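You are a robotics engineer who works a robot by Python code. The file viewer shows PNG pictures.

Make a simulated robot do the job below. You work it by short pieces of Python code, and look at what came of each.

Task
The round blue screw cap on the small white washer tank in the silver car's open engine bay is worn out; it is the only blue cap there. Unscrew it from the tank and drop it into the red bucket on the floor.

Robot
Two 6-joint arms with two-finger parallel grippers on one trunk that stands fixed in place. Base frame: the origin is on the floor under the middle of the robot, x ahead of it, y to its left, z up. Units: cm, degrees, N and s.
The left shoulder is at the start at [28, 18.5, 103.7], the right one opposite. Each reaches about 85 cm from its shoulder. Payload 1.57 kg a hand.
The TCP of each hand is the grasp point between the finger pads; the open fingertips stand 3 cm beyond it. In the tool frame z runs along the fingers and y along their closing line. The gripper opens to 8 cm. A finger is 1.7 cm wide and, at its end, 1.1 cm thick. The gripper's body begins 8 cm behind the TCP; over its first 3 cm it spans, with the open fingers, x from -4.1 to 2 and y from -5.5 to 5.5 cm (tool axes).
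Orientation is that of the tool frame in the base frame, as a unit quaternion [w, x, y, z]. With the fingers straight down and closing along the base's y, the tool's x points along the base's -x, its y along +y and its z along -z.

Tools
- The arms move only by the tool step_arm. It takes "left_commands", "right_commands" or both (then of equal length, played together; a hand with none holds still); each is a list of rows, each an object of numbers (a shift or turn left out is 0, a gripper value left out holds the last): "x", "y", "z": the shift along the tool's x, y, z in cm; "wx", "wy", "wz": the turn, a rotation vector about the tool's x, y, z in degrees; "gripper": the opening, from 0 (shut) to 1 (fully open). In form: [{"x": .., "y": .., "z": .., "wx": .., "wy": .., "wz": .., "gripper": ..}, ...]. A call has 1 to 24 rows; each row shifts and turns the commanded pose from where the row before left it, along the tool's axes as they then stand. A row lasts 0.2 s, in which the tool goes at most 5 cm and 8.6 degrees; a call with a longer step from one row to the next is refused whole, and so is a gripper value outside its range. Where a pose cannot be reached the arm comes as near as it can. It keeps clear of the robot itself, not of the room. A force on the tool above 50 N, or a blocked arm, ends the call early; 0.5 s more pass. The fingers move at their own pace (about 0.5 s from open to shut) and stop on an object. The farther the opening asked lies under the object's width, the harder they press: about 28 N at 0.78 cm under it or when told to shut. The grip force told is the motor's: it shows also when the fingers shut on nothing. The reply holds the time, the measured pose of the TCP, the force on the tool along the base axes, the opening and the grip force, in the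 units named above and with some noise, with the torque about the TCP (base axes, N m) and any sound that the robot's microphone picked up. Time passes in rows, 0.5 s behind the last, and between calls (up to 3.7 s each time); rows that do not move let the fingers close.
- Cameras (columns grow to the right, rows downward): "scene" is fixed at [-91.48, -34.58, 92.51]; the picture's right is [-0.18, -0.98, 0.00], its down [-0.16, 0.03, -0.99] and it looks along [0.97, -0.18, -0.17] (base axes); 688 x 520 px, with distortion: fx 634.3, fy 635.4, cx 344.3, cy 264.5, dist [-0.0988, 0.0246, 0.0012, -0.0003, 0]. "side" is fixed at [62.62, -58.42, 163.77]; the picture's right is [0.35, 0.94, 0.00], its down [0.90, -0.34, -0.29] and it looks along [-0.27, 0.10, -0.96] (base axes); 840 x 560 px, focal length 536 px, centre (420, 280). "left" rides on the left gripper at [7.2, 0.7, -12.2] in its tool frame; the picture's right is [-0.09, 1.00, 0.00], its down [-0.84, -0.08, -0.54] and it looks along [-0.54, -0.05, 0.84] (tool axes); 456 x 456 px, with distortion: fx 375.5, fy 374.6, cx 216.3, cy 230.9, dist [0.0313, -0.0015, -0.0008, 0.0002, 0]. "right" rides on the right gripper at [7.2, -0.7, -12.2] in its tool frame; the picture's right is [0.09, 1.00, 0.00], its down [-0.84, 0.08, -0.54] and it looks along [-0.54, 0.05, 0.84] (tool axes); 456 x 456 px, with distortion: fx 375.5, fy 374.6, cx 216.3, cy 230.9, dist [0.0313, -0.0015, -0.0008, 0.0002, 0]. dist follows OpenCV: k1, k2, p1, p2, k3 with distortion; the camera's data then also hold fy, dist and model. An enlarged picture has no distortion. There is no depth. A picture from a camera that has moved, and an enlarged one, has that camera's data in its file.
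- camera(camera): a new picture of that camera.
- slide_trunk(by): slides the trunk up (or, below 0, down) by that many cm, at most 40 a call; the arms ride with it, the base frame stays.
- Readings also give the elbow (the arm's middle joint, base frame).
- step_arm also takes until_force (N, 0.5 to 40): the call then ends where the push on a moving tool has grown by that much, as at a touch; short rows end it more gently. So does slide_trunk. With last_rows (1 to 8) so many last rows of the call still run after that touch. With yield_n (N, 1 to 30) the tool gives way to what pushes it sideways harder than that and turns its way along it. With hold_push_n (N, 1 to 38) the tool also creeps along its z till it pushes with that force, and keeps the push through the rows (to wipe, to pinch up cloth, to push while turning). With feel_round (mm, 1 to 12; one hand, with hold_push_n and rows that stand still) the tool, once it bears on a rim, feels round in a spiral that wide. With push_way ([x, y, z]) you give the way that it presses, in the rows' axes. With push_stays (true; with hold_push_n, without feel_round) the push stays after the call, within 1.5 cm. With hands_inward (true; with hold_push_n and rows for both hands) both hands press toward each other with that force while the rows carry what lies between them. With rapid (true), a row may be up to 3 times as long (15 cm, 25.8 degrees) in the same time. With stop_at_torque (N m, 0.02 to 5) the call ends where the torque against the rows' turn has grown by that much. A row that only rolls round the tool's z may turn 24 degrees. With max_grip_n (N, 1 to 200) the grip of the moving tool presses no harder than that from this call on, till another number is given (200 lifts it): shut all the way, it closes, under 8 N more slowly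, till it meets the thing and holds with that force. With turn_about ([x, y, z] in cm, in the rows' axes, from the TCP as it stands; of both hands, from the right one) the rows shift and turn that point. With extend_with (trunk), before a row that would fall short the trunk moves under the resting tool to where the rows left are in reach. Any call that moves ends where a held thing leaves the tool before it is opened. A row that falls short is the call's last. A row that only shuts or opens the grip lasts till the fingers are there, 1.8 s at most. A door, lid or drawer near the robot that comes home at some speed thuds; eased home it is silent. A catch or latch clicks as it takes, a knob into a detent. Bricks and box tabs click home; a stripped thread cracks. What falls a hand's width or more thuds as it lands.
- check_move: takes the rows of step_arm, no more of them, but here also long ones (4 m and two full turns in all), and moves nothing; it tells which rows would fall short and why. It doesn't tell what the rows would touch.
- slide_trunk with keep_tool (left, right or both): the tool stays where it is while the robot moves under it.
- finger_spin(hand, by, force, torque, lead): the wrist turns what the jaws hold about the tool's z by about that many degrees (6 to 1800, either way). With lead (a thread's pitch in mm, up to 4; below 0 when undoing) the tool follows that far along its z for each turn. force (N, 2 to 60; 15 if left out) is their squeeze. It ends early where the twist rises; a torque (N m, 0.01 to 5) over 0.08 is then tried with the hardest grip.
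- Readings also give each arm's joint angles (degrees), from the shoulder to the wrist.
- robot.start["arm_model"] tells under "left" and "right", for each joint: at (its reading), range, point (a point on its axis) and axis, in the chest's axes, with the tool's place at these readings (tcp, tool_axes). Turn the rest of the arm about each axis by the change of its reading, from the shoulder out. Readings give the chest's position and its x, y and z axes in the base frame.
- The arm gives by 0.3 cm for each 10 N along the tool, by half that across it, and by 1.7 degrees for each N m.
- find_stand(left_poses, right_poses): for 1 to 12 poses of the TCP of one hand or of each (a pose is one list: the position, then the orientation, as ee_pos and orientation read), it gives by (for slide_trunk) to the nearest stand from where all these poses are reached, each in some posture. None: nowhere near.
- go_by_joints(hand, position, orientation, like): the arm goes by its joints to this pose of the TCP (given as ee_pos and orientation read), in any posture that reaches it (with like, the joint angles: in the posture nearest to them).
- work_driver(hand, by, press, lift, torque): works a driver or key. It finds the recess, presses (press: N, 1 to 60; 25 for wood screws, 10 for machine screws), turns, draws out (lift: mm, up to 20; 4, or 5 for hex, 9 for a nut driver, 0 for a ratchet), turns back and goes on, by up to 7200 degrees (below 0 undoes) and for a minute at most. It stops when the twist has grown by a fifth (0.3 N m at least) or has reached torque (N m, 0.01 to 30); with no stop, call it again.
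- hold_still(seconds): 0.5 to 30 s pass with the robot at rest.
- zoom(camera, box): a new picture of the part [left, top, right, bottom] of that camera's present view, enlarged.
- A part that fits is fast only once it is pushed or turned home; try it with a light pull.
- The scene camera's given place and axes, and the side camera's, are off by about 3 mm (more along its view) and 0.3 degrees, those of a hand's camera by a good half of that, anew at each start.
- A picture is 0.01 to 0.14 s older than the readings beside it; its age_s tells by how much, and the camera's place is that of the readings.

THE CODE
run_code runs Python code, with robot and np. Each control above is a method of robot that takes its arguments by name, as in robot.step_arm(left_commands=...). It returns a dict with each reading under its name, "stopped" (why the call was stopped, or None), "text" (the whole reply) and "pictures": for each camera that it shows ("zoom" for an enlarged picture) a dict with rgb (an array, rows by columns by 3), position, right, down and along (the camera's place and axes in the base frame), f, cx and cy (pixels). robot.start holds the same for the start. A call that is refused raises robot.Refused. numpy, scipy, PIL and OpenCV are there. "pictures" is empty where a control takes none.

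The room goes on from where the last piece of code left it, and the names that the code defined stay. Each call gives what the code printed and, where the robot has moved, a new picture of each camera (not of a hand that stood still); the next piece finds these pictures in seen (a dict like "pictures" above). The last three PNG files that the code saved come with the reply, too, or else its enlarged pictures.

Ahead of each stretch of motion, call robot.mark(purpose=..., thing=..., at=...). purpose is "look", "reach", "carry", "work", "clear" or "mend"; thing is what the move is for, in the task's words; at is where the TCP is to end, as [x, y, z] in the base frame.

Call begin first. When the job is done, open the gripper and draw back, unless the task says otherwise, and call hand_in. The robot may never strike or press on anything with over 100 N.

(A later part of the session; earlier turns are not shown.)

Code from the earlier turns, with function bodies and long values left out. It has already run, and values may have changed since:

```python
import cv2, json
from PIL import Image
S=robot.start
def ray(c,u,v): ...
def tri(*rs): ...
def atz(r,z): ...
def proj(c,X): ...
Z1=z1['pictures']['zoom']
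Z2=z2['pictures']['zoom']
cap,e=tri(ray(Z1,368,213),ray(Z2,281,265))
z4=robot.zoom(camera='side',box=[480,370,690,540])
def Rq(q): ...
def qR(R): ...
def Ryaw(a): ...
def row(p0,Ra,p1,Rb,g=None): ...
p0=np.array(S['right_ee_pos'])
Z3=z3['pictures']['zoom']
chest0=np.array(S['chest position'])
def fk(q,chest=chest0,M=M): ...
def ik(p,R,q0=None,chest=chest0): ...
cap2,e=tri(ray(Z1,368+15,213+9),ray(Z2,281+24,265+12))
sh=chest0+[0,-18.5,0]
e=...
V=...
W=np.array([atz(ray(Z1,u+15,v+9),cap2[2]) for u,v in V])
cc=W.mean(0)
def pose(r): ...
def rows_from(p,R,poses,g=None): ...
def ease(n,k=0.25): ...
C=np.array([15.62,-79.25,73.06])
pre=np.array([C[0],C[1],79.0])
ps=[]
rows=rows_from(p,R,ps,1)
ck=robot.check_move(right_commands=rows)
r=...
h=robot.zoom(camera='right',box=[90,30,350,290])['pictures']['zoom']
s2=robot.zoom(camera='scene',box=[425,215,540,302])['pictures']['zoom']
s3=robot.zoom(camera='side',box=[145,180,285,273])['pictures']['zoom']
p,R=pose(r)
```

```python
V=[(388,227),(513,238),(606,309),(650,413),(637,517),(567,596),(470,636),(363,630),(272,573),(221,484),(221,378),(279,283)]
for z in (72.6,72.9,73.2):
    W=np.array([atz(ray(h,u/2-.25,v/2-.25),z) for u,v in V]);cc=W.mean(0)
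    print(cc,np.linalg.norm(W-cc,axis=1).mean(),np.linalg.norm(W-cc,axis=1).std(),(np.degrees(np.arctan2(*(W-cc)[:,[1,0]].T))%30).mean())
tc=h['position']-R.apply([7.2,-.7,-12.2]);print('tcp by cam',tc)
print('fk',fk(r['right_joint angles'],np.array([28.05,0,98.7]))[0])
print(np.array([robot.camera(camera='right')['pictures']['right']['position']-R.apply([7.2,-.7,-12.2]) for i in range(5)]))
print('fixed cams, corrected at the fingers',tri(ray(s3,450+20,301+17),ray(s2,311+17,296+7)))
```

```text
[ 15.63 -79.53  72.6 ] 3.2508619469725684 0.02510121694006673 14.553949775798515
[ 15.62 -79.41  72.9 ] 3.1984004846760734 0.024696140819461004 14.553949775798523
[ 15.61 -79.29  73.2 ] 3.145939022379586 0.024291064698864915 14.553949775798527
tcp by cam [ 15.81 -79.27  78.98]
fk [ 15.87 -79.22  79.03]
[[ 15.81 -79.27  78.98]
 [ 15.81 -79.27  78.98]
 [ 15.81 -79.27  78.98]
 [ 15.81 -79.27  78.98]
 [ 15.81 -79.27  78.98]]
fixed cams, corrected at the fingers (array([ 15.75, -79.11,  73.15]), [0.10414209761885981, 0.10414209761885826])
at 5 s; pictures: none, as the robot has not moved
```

```python
G=np.array([15.64,-79.27,74.1])
Rg=Ryaw(-91)
robot.mark(purpose='reach',thing='blue screw cap on the washer tank',at=G.tolist())
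pc=np.array([15.82,-79.26,79.0])
ps=[(pc+(G-pc)*[min(1,2*s),min(1,2*s),s],Rg) for s in ease(6,.4)]
r=robot.step_arm(right_commands=rows_from(pc,Rg,ps,1),until_force=8);print(r['text'])
s2=robot.zoom(camera='scene',box=[425,215,540,302])['pictures']['zoom']
```

```text
time_s: 7.7
left_ee_pos: [49.66, -5.71, 83.38]
left_orientation: [0.0, 0.001, 1.0, 0.0]
left_contact_force: [0.6, 0.4, 0.4]
left_torque: [-0.02, 0.05, 0.01]
left_finger_gap: 8.0
left_grasp_force: 0.0
left_joint angles: [-48.4, 18.8, 0.0, 129.2, 0.0, 32.1, 48.4]
left_elbow: [37.72, 8.36, 128.89]
right_ee_pos: [15.71, -79.37, 74.03]
right_orientation: [0.0, 0.713, 0.701, 0.0]
right_contact_force: [-0.2, -0.2, -0.4]
right_torque: [0.0, -0.01, -0.01]
right_finger_gap: 8.0
right_grasp_force: 0.0
right_joint angles: [101.5, 80.4, 0.0, 24.6, -0.1, 75.0, -10.6]
right_elbow: [21.5, -50.99, 101.0]
right joints allow a turn about the tool's z of: [180.0, -160.0]
trunk travel left (down, up): [-58.2, 40.8]
chest position: [28.13, 0.02, 98.69]
chest axes: [[1.0, 0.0, -0.0001], [0.0, 1.0, 0.0001], [0.0001, -0.0001, 1.0]]
at 8 s; pictures: scene, right, side, 047_zoom.png
```

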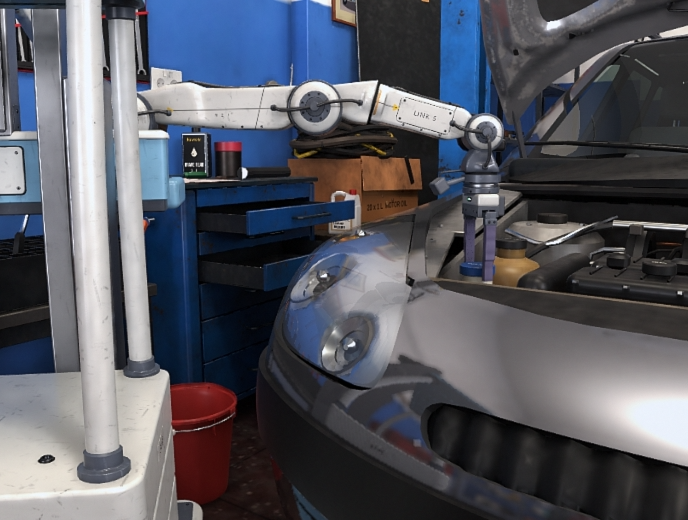

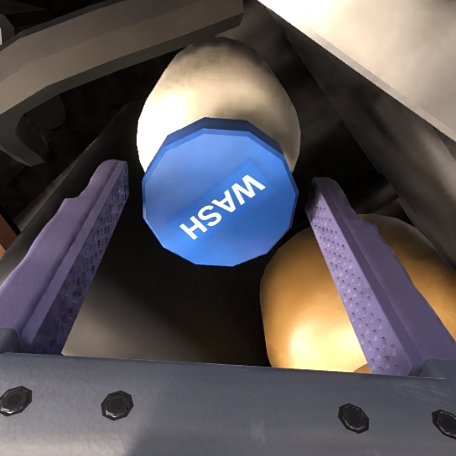

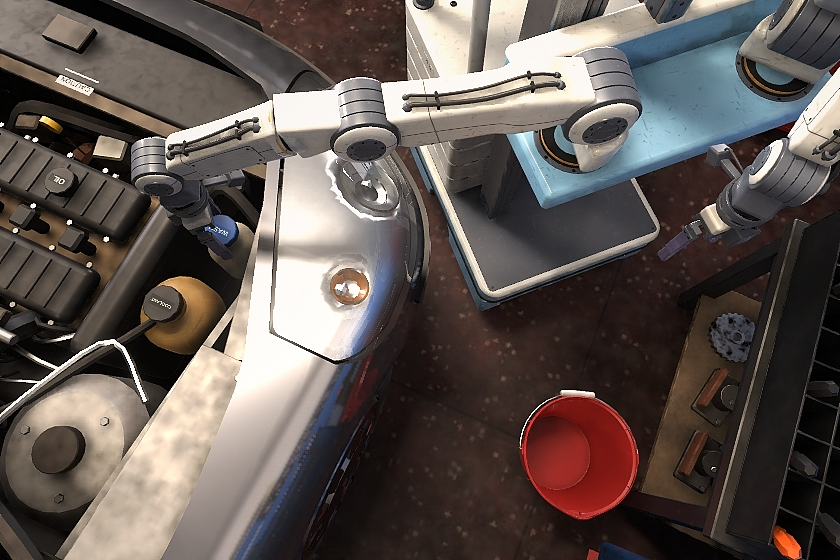

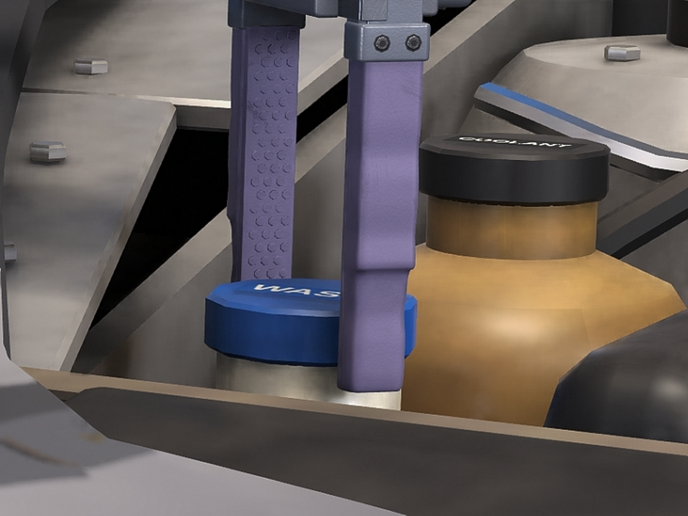

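```python
robot.mark(purpose='work',thing='blue screw cap on the washer tank',at=[15.64,-79.27,74.8])
r=robot.finger_spin(hand='right',by=-720,force=25,torque=1.0,lead=-3);print(r['text'])
s2=robot.zoom(camera='scene',box=[425,215,540,302])['pictures']['zoom']
```

```text
time_s: 21.3
left_ee_pos: [49.66, -5.71, 83.38]
left_orientation: [0.0, 0.001, 1.0, 0.0]
left_contact_force: [0.4, -1.1, -0.3]
left_torque: [0.01, -0.03, -0.02]
left_finger_gap: 8.0
left_grasp_force: 0.0
left_joint angles: [-48.4, 18.8, 0.0, 129.2, 0.0, 32.1, 48.4]
left_elbow: [37.72, 8.36, 128.89]
right_ee_pos: [15.51, -79.21, 75.04]
right_orientation: [0.001, -0.414, 0.91, -0.001]
right_contact_force: [-0.1, 0.6, -0.5]
right_torque: [0.01, 0.03, -0.02]
right_finger_gap: 6.1
right_grasp_force: 23.6
right_joint angles: [101.7, 78.0, 0.0, 27.8, 0.2, 74.1, -150.7]
right_elbow: [21.34, -50.81, 102.26]
trunk travel left (down, up): [-58.2, 40.8]
chest position: [28.13, 0.02, 98.69]
chest axes: [[1.0, 0.0, -0.0001], [0.0, 1.0, 0.0001], [0.0001, -0.0001, 1.0]]
fingers rolled: -320.0
strokes: 3
stopped: it has come off its thread and is still held
at 21 s; pictures: scene, right, side, 050_zoom.png
```

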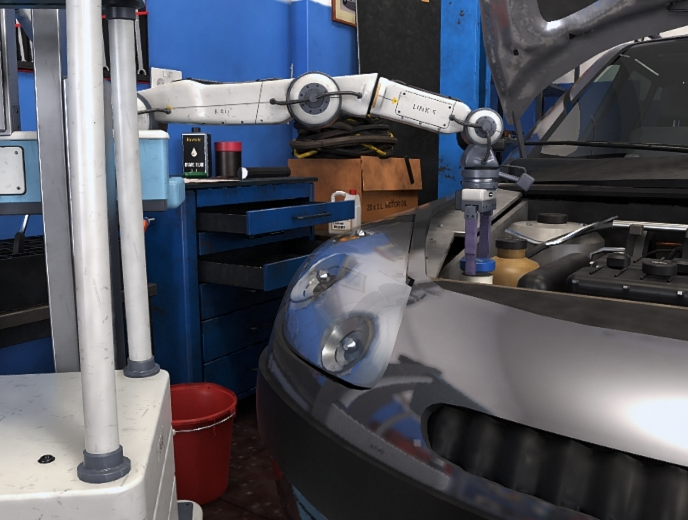

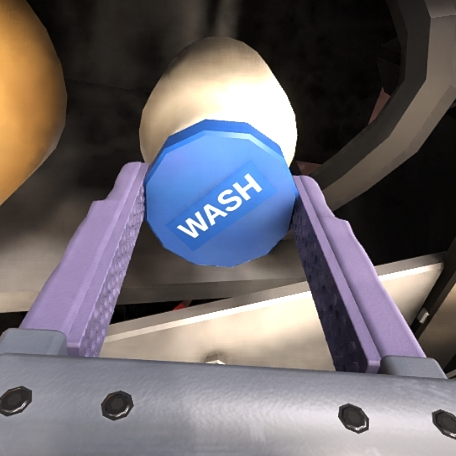

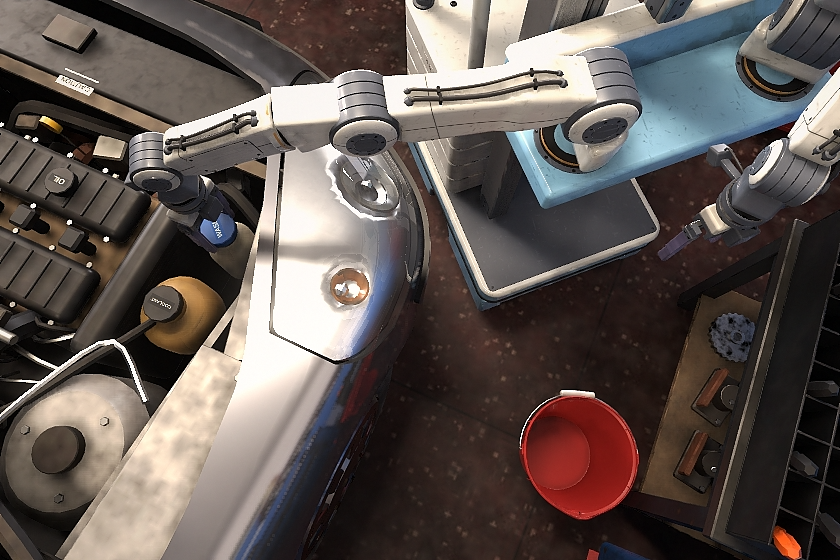

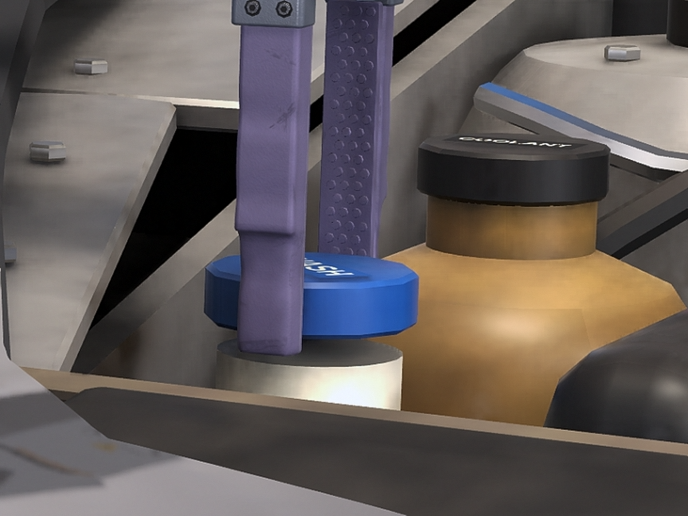

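```python
from scipy.interpolate import CubicSpline
Z4=z4['pictures']['zoom']
print('bucket bottom',atz(ray(Z4,317+10,273+8),0.5),'rim',atz(ray(Z4,405+10,283+8),24))
p,R=pose(r)
p=seen['right']['position']-R.apply([7.2,-.7,-12.2]);print(p)
Wp=np.array([p,p+[.15,.35,3.5],[20,-72,84],[33,-58,85.5],[50,-44,80.5],[68,-30,68.5],[79,-22.8,55]])
t=np.r_[0,np.cumsum(np.linalg.norm(np.diff(Wp,axis=0),axis=1))]
cs=CubicSpline(t,Wp,bc_type=((1,[0,0,1.]),(2,[0,0,0.])))
X=cs(np.linspace(0,t[-1],2000));L=np.r_[0,np.cumsum(np.linalg.norm(np.diff(X,axis=0),axis=1))]
v=np.array([1.3,2.2,3.1,4]+[4.8]*17+[4,2.8,1.4]);s=np.cumsum(v)/v.sum()*L[-1]
pts=np.stack([np.interp(s,L,X[:,i]) for i in range(3)],1);print(L[-1],np.diff(s).max());print(pts)
rows=rows_from(p,R,[(x,R) for x in pts])
ck=robot.check_move(right_commands=rows);print(ck['text'])
if 'every row is in reach' in ck['text'] and np.diff(s).max()<5:
    robot.mark(purpose='carry',thing='blue screw cap to the red bucket',at=[79,-22.8,35])
    r=robot.step_arm(right_commands=rows);print(r['text'])
```

```text
bucket bottom [ 79.7  -22.49   0.5 ] rim [ 80.22 -21.77  24.  ]
[ 15.46 -79.01  74.92]
100.3918797339488 4.799611780109117
[[ 15.46 -78.99  76.21]
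 [ 15.6  -78.67  78.38]
 [ 16.48 -77.19  80.91]
 [ 18.35 -74.34  82.97]
 [ 21.01 -70.65  84.48]
 [ 23.99 -67.01  85.43]
 [ 27.23 -63.5   85.83]
 [ 30.66 -60.14  85.76]
 [ 34.2  -56.94  85.32]
 [ 37.8  -53.85  84.61]
 [ 41.43 -50.85  83.65]
 [ 45.05 -47.94  82.47]
 [ 48.65 -45.08  81.08]
 [ 52.19 -42.25  79.49]
 [ 55.67 -39.48  77.7 ]
 [ 59.07 -36.77  75.66]
 [ 62.39 -34.18  73.36]
 [ 65.6  -31.75  70.75]
 [ 68.67 -29.52  67.82]
 [ 71.6  -27.52  64.58]
 [ 74.39 -25.69  61.13]
 [ 76.66 -24.26  58.16]
 [ 78.22 -23.28  56.06]
 [ 79.   -22.8   55.  ]]
every row is in reach
time_s: 26.6
left_ee_pos: [49.66, -5.7, 83.39]
left_orientation: [0.0, 0.001, 1.0, 0.0]
left_contact_force: [-0.8, -0.2, 0.3]
left_torque: [0.04, 0.03, 0.03]
left_finger_gap: 8.0
left_grasp_force: 0.1
left_joint angles: [-48.4, 18.8, 0.0, 129.2, 0.0, 32.0, 48.4]
left_elbow: [36.92, 8.45, 128.61]
right_ee_pos: [78.88, -22.9, 55.05]
right_orientation: [0.001, -0.414, 0.91, -0.001]
right_contact_force: [-0.3, -0.1, 0.4]
right_torque: [-0.01, 0.04, 0.0]
right_finger_gap: 6.1
right_grasp_force: 23.9
right_joint angles: [5.0, 80.4, 0.0, 68.7, -0.1, 30.6, -53.8]
right_elbow: [60.93, -21.51, 100.36]
right joints allow a turn about the tool's z of: [220.0, -120.0]
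trunk travel left (down, up): [-58.2, 40.8]
chest position: [28.13, 0.02, 98.69]
chest axes: [[1.0, 0.0, -0.0001], [0.0, 1.0, 0.0], [0.0001, 0.0, 1.0]]
at 27 s; pictures: scene, right, side
```

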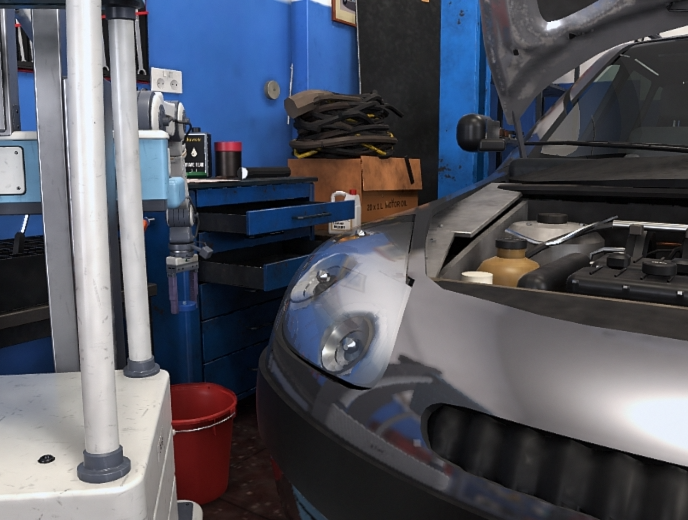

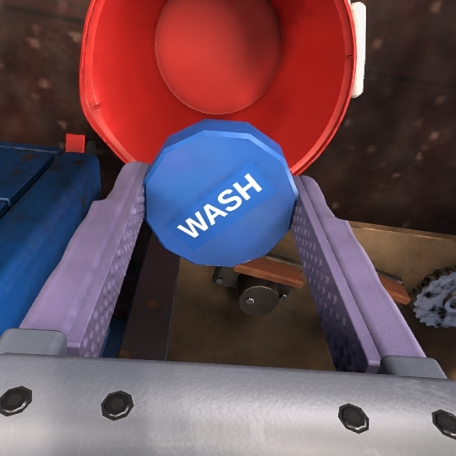

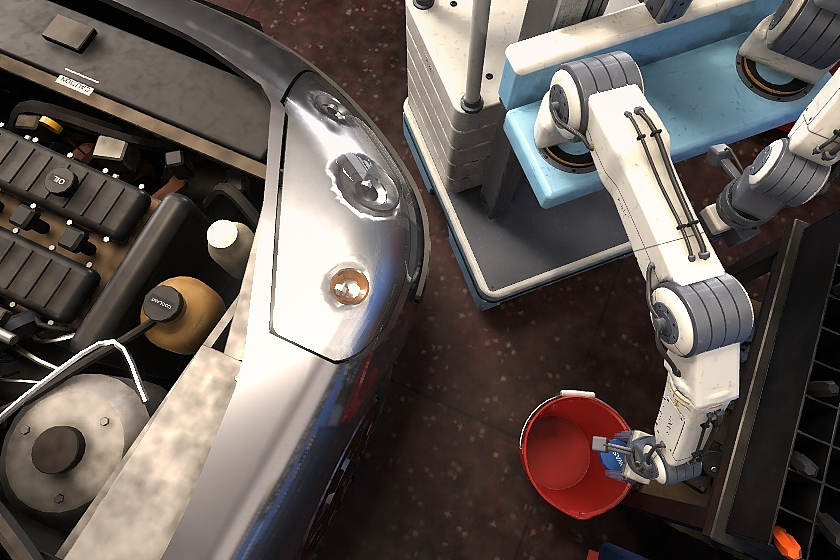

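```python
print('bucket bottom by hand camera',atz(ray(seen['right'],217,47),0.5))
robot.mark(purpose='carry',thing='blue screw cap to the red bucket',at=[79,-22.8,35])
r=robot.slide_trunk(by=-20);print(r['text'])
if r['stopped'] is None and r['right_finger_gap']>5.5:
    robot.mark(purpose='clear',thing='blue screw cap, dropped into the red bucket',at=[79,-22.8,35])
    r=robot.step_arm(right_commands=[{'gripper':1}]);print(r['text'])
    robot.zoom(camera='side',box=[480,370,690,540])
```

```text
bucket bottom by hand camera [ 79.24 -22.43   0.5 ]
time_s: 29.5
left_ee_pos: [49.51, -5.78, 63.44]
left_orientation: [0.0, 0.001, 1.0, 0.0]
left_contact_force: [0.3, 0.2, -0.3]
left_torque: [0.01, 0.0, 0.02]
left_finger_gap: 8.0
left_grasp_force: 0.1
left_joint angles: [-48.4, 18.6, 0.0, 129.1, 0.0, 32.3, 48.4]
left_elbow: [37.07, 8.19, 108.54]
right_ee_pos: [78.73, -22.98, 35.1]
right_orientation: [0.001, -0.414, 0.91, -0.001]
right_contact_force: [-0.4, -0.4, -1.0]
right_torque: [0.0, -0.01, 0.0]
right_finger_gap: 6.1
right_grasp_force: 23.5
right_joint angles: [5.0, 80.1, 0.0, 69.1, -0.1, 30.5, -53.9]
right_elbow: [60.73, -21.56, 80.77]
trunk travel left (down, up): [-38.2, 60.8]
chest position: [27.98, 0.01, 78.66]
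chest axes: [[1.0, 0.0, -0.0001], [0.0, 1.0, 0.0], [0.0001, 0.0, 1.0]]
time_s: 30.0
left_ee_pos: [49.5, -5.77, 63.39]
left_orientation: [0.0, 0.001, 1.0, 0.0]
left_contact_force: [-0.7, 0.0, -0.9]
left_mean force: [0.47, -0.16, -0.1]
left_torque: [0.04, -0.02, -0.02]
left_finger_gap: 8.0
left_grasp_force: 0.1
left_joint angles: [-48.4, 18.7, 0.0, 129.1, 0.0, 32.2, 48.4]
left_elbow: [37.38, 8.11, 108.81]
right_ee_pos: [78.97, -23.05, 35.0]
right_orientation: [0.001, -0.414, 0.91, -0.001]
right_contact_force: [0.0, -0.4, 0.5]
right_mean force: [-0.18, 0.12, -0.22]
right_torque: [-0.02, -0.01, 0.02]
right_finger_gap: 7.97
right_grasp_force: 0.1
right_joint angles: [5.0, 80.3, 0.0, 68.9, -0.1, 30.6, -53.9]
right_elbow: [60.73, -21.56, 80.77]
right joints allow a turn about the tool's z of: [220.0, -120.0]
trunk travel left (down, up): [-38.2, 60.8]
chest position: [27.98, 0.01, 78.68]
chest axes: [[1.0, 0.0, -0.0001], [0.0, 1.0, 0.0], [0.0001, 0.0, 1.0]]
heard: thud
at 30 s; pictures: scene, right, left, side, 057_zoom.png
```

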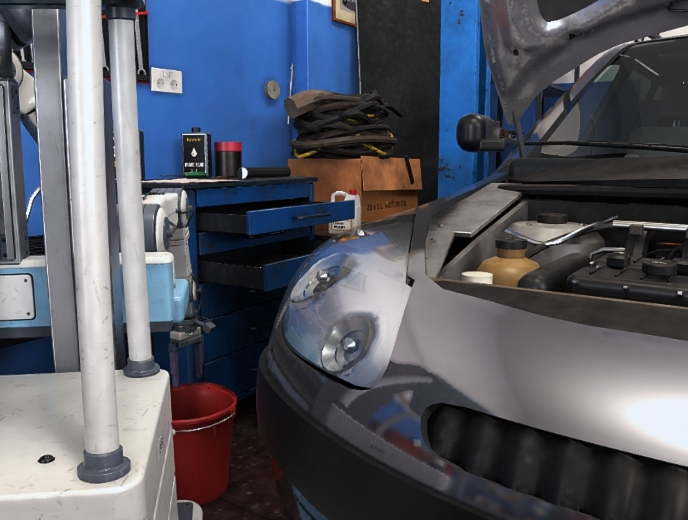

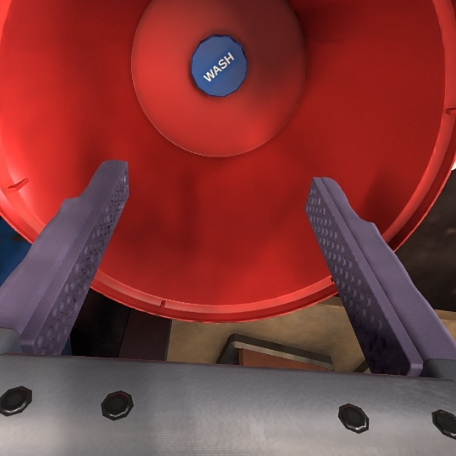

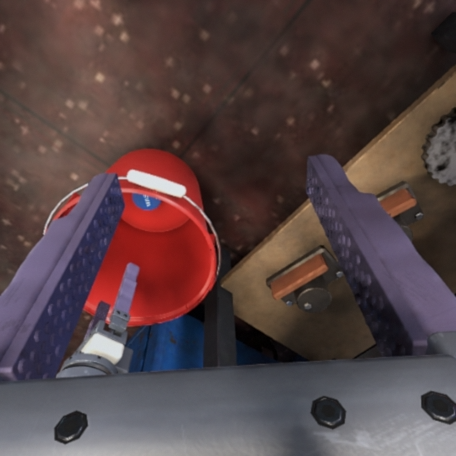

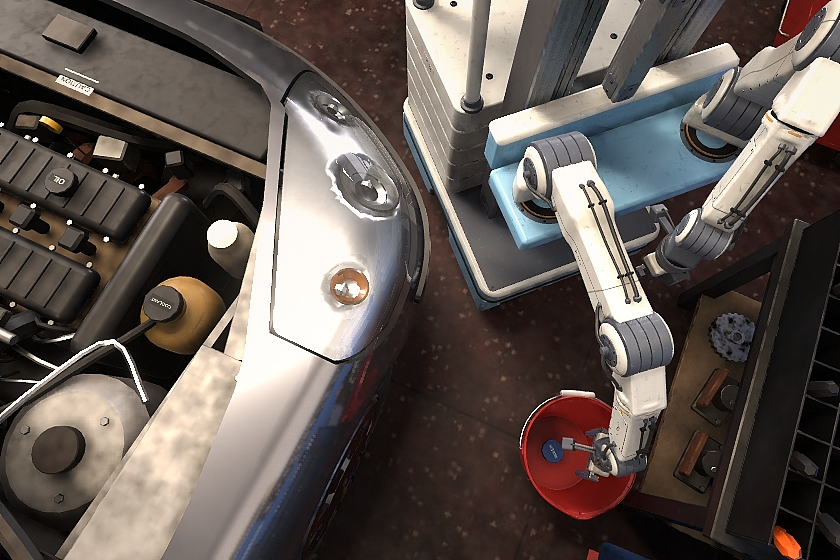

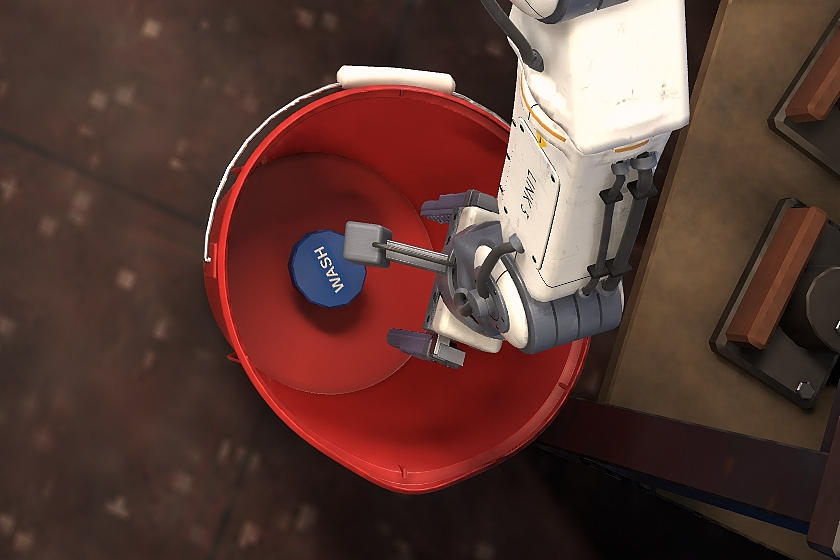

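```python
p,R=pose(r)
E=np.array([73,-26,54.])
robot.mark(purpose='clear',thing='red bucket',at=E.tolist())
r=robot.step_arm(right_commands=rows_from(p,R,[(p+(E-p)*s,R) for s in ease(6,.3)],1));print(r['text'])
robot.zoom(camera='side',box=[480,370,690,540]);robot.zoom(camera='side',box=[60,120,360,420])
```

```text
time_s: 31.9
left_ee_pos: [49.56, -5.79, 63.35]
left_orientation: [0.0, 0.001, 1.0, 0.0]
left_contact_force: [-0.3, -0.7, 0.2]
left_torque: [0.01, 0.03, 0.01]
left_finger_gap: 8.0
left_grasp_force: 0.0
left_joint angles: [-48.4, 18.7, 0.0, 129.1, 0.0, 32.2, 48.4]
left_elbow: [37.38, 8.11, 108.81]
right_ee_pos: [72.76, -25.89, 53.93]
right_orientation: [0.001, -0.414, 0.91, -0.001]
right_contact_force: [0.9, 0.0, -0.9]
right_torque: [-0.01, -0.01, -0.02]
right_finger_gap: 7.97
right_grasp_force: 0.0
right_joint angles: [9.4, 46.4, 0.0, 100.2, 0.0, 33.2, -58.3]
right_elbow: [53.86, -22.88, 98.88]
right joints allow a turn about the tool's z of: [230.0, -110.0]
trunk travel left (down, up): [-38.2, 60.8]
chest position: [27.98, 0.01, 78.67]
chest axes: [[1.0, 0.0, -0.0001], [0.0, 1.0, 0.0], [0.0001, 0.0, 1.0]]
at 32 s; pictures: scene, right, side, 060_zoom.png, 061_zoom.png
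```

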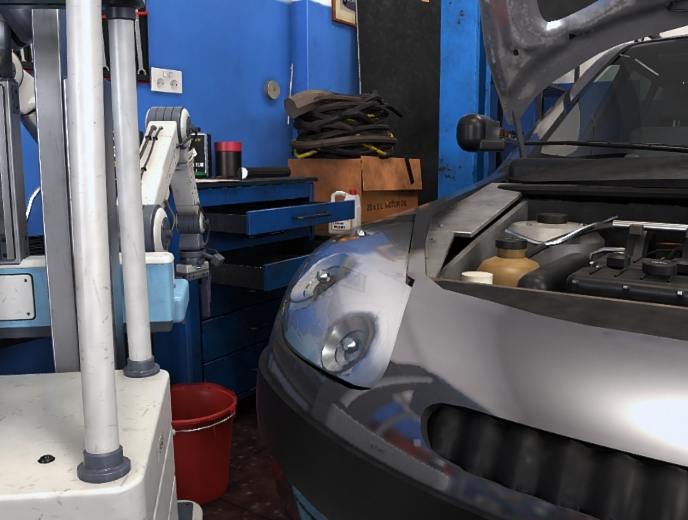

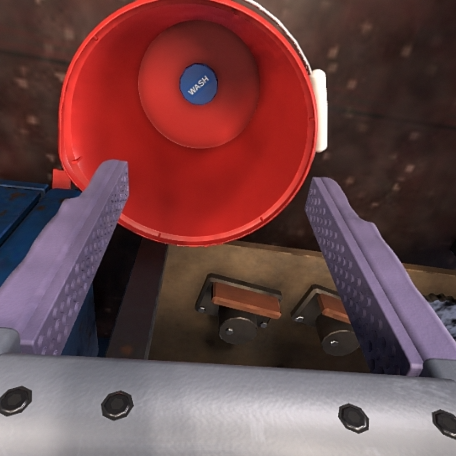

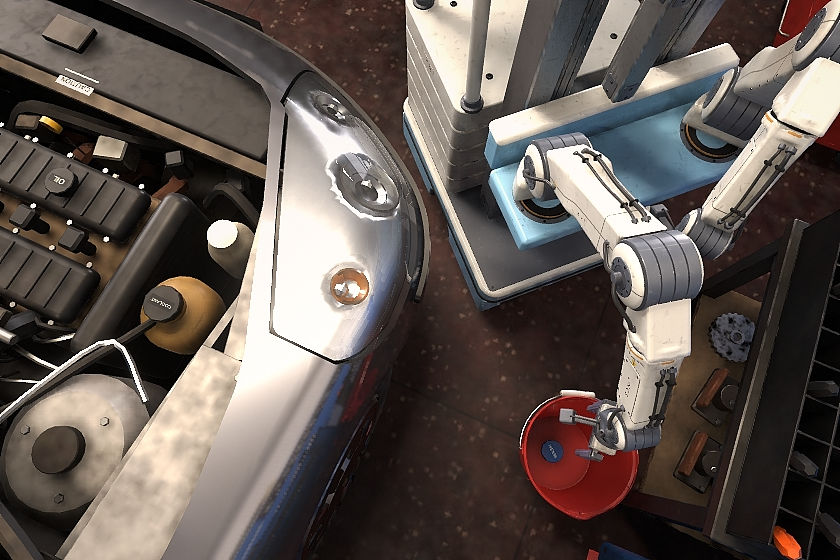

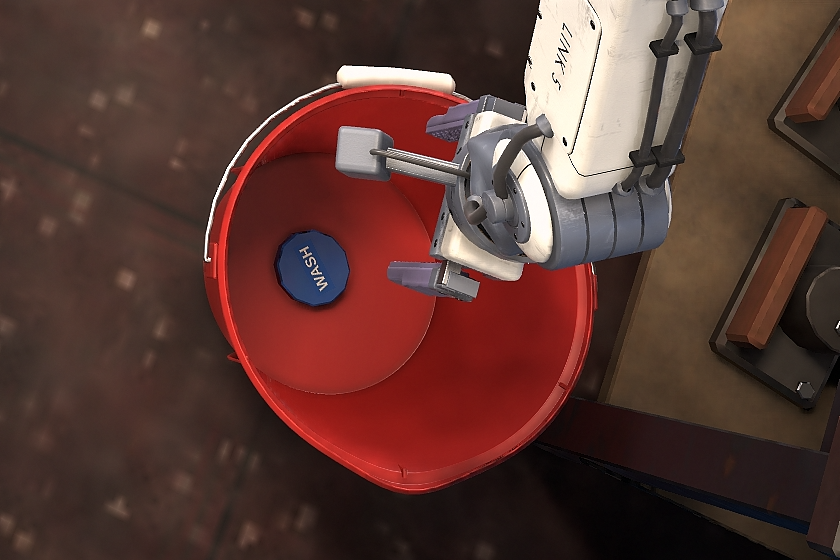

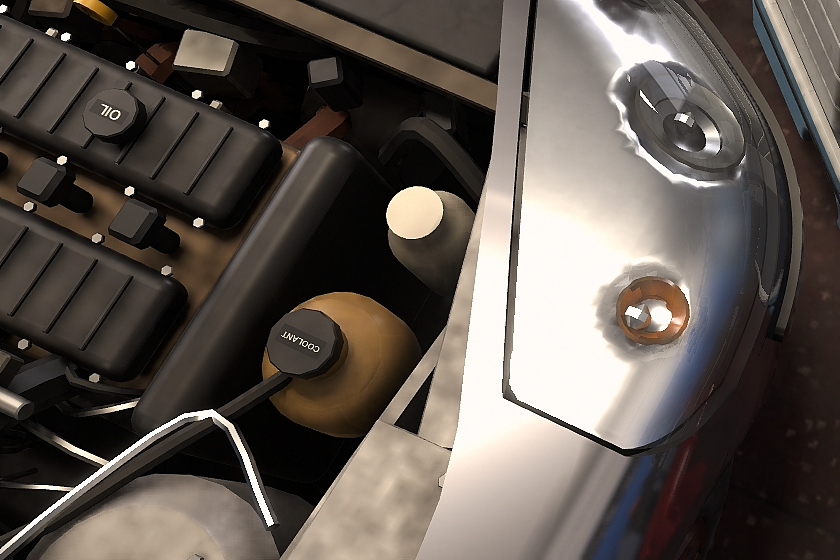

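Request:
hand_in()

```text
Handed in.
```

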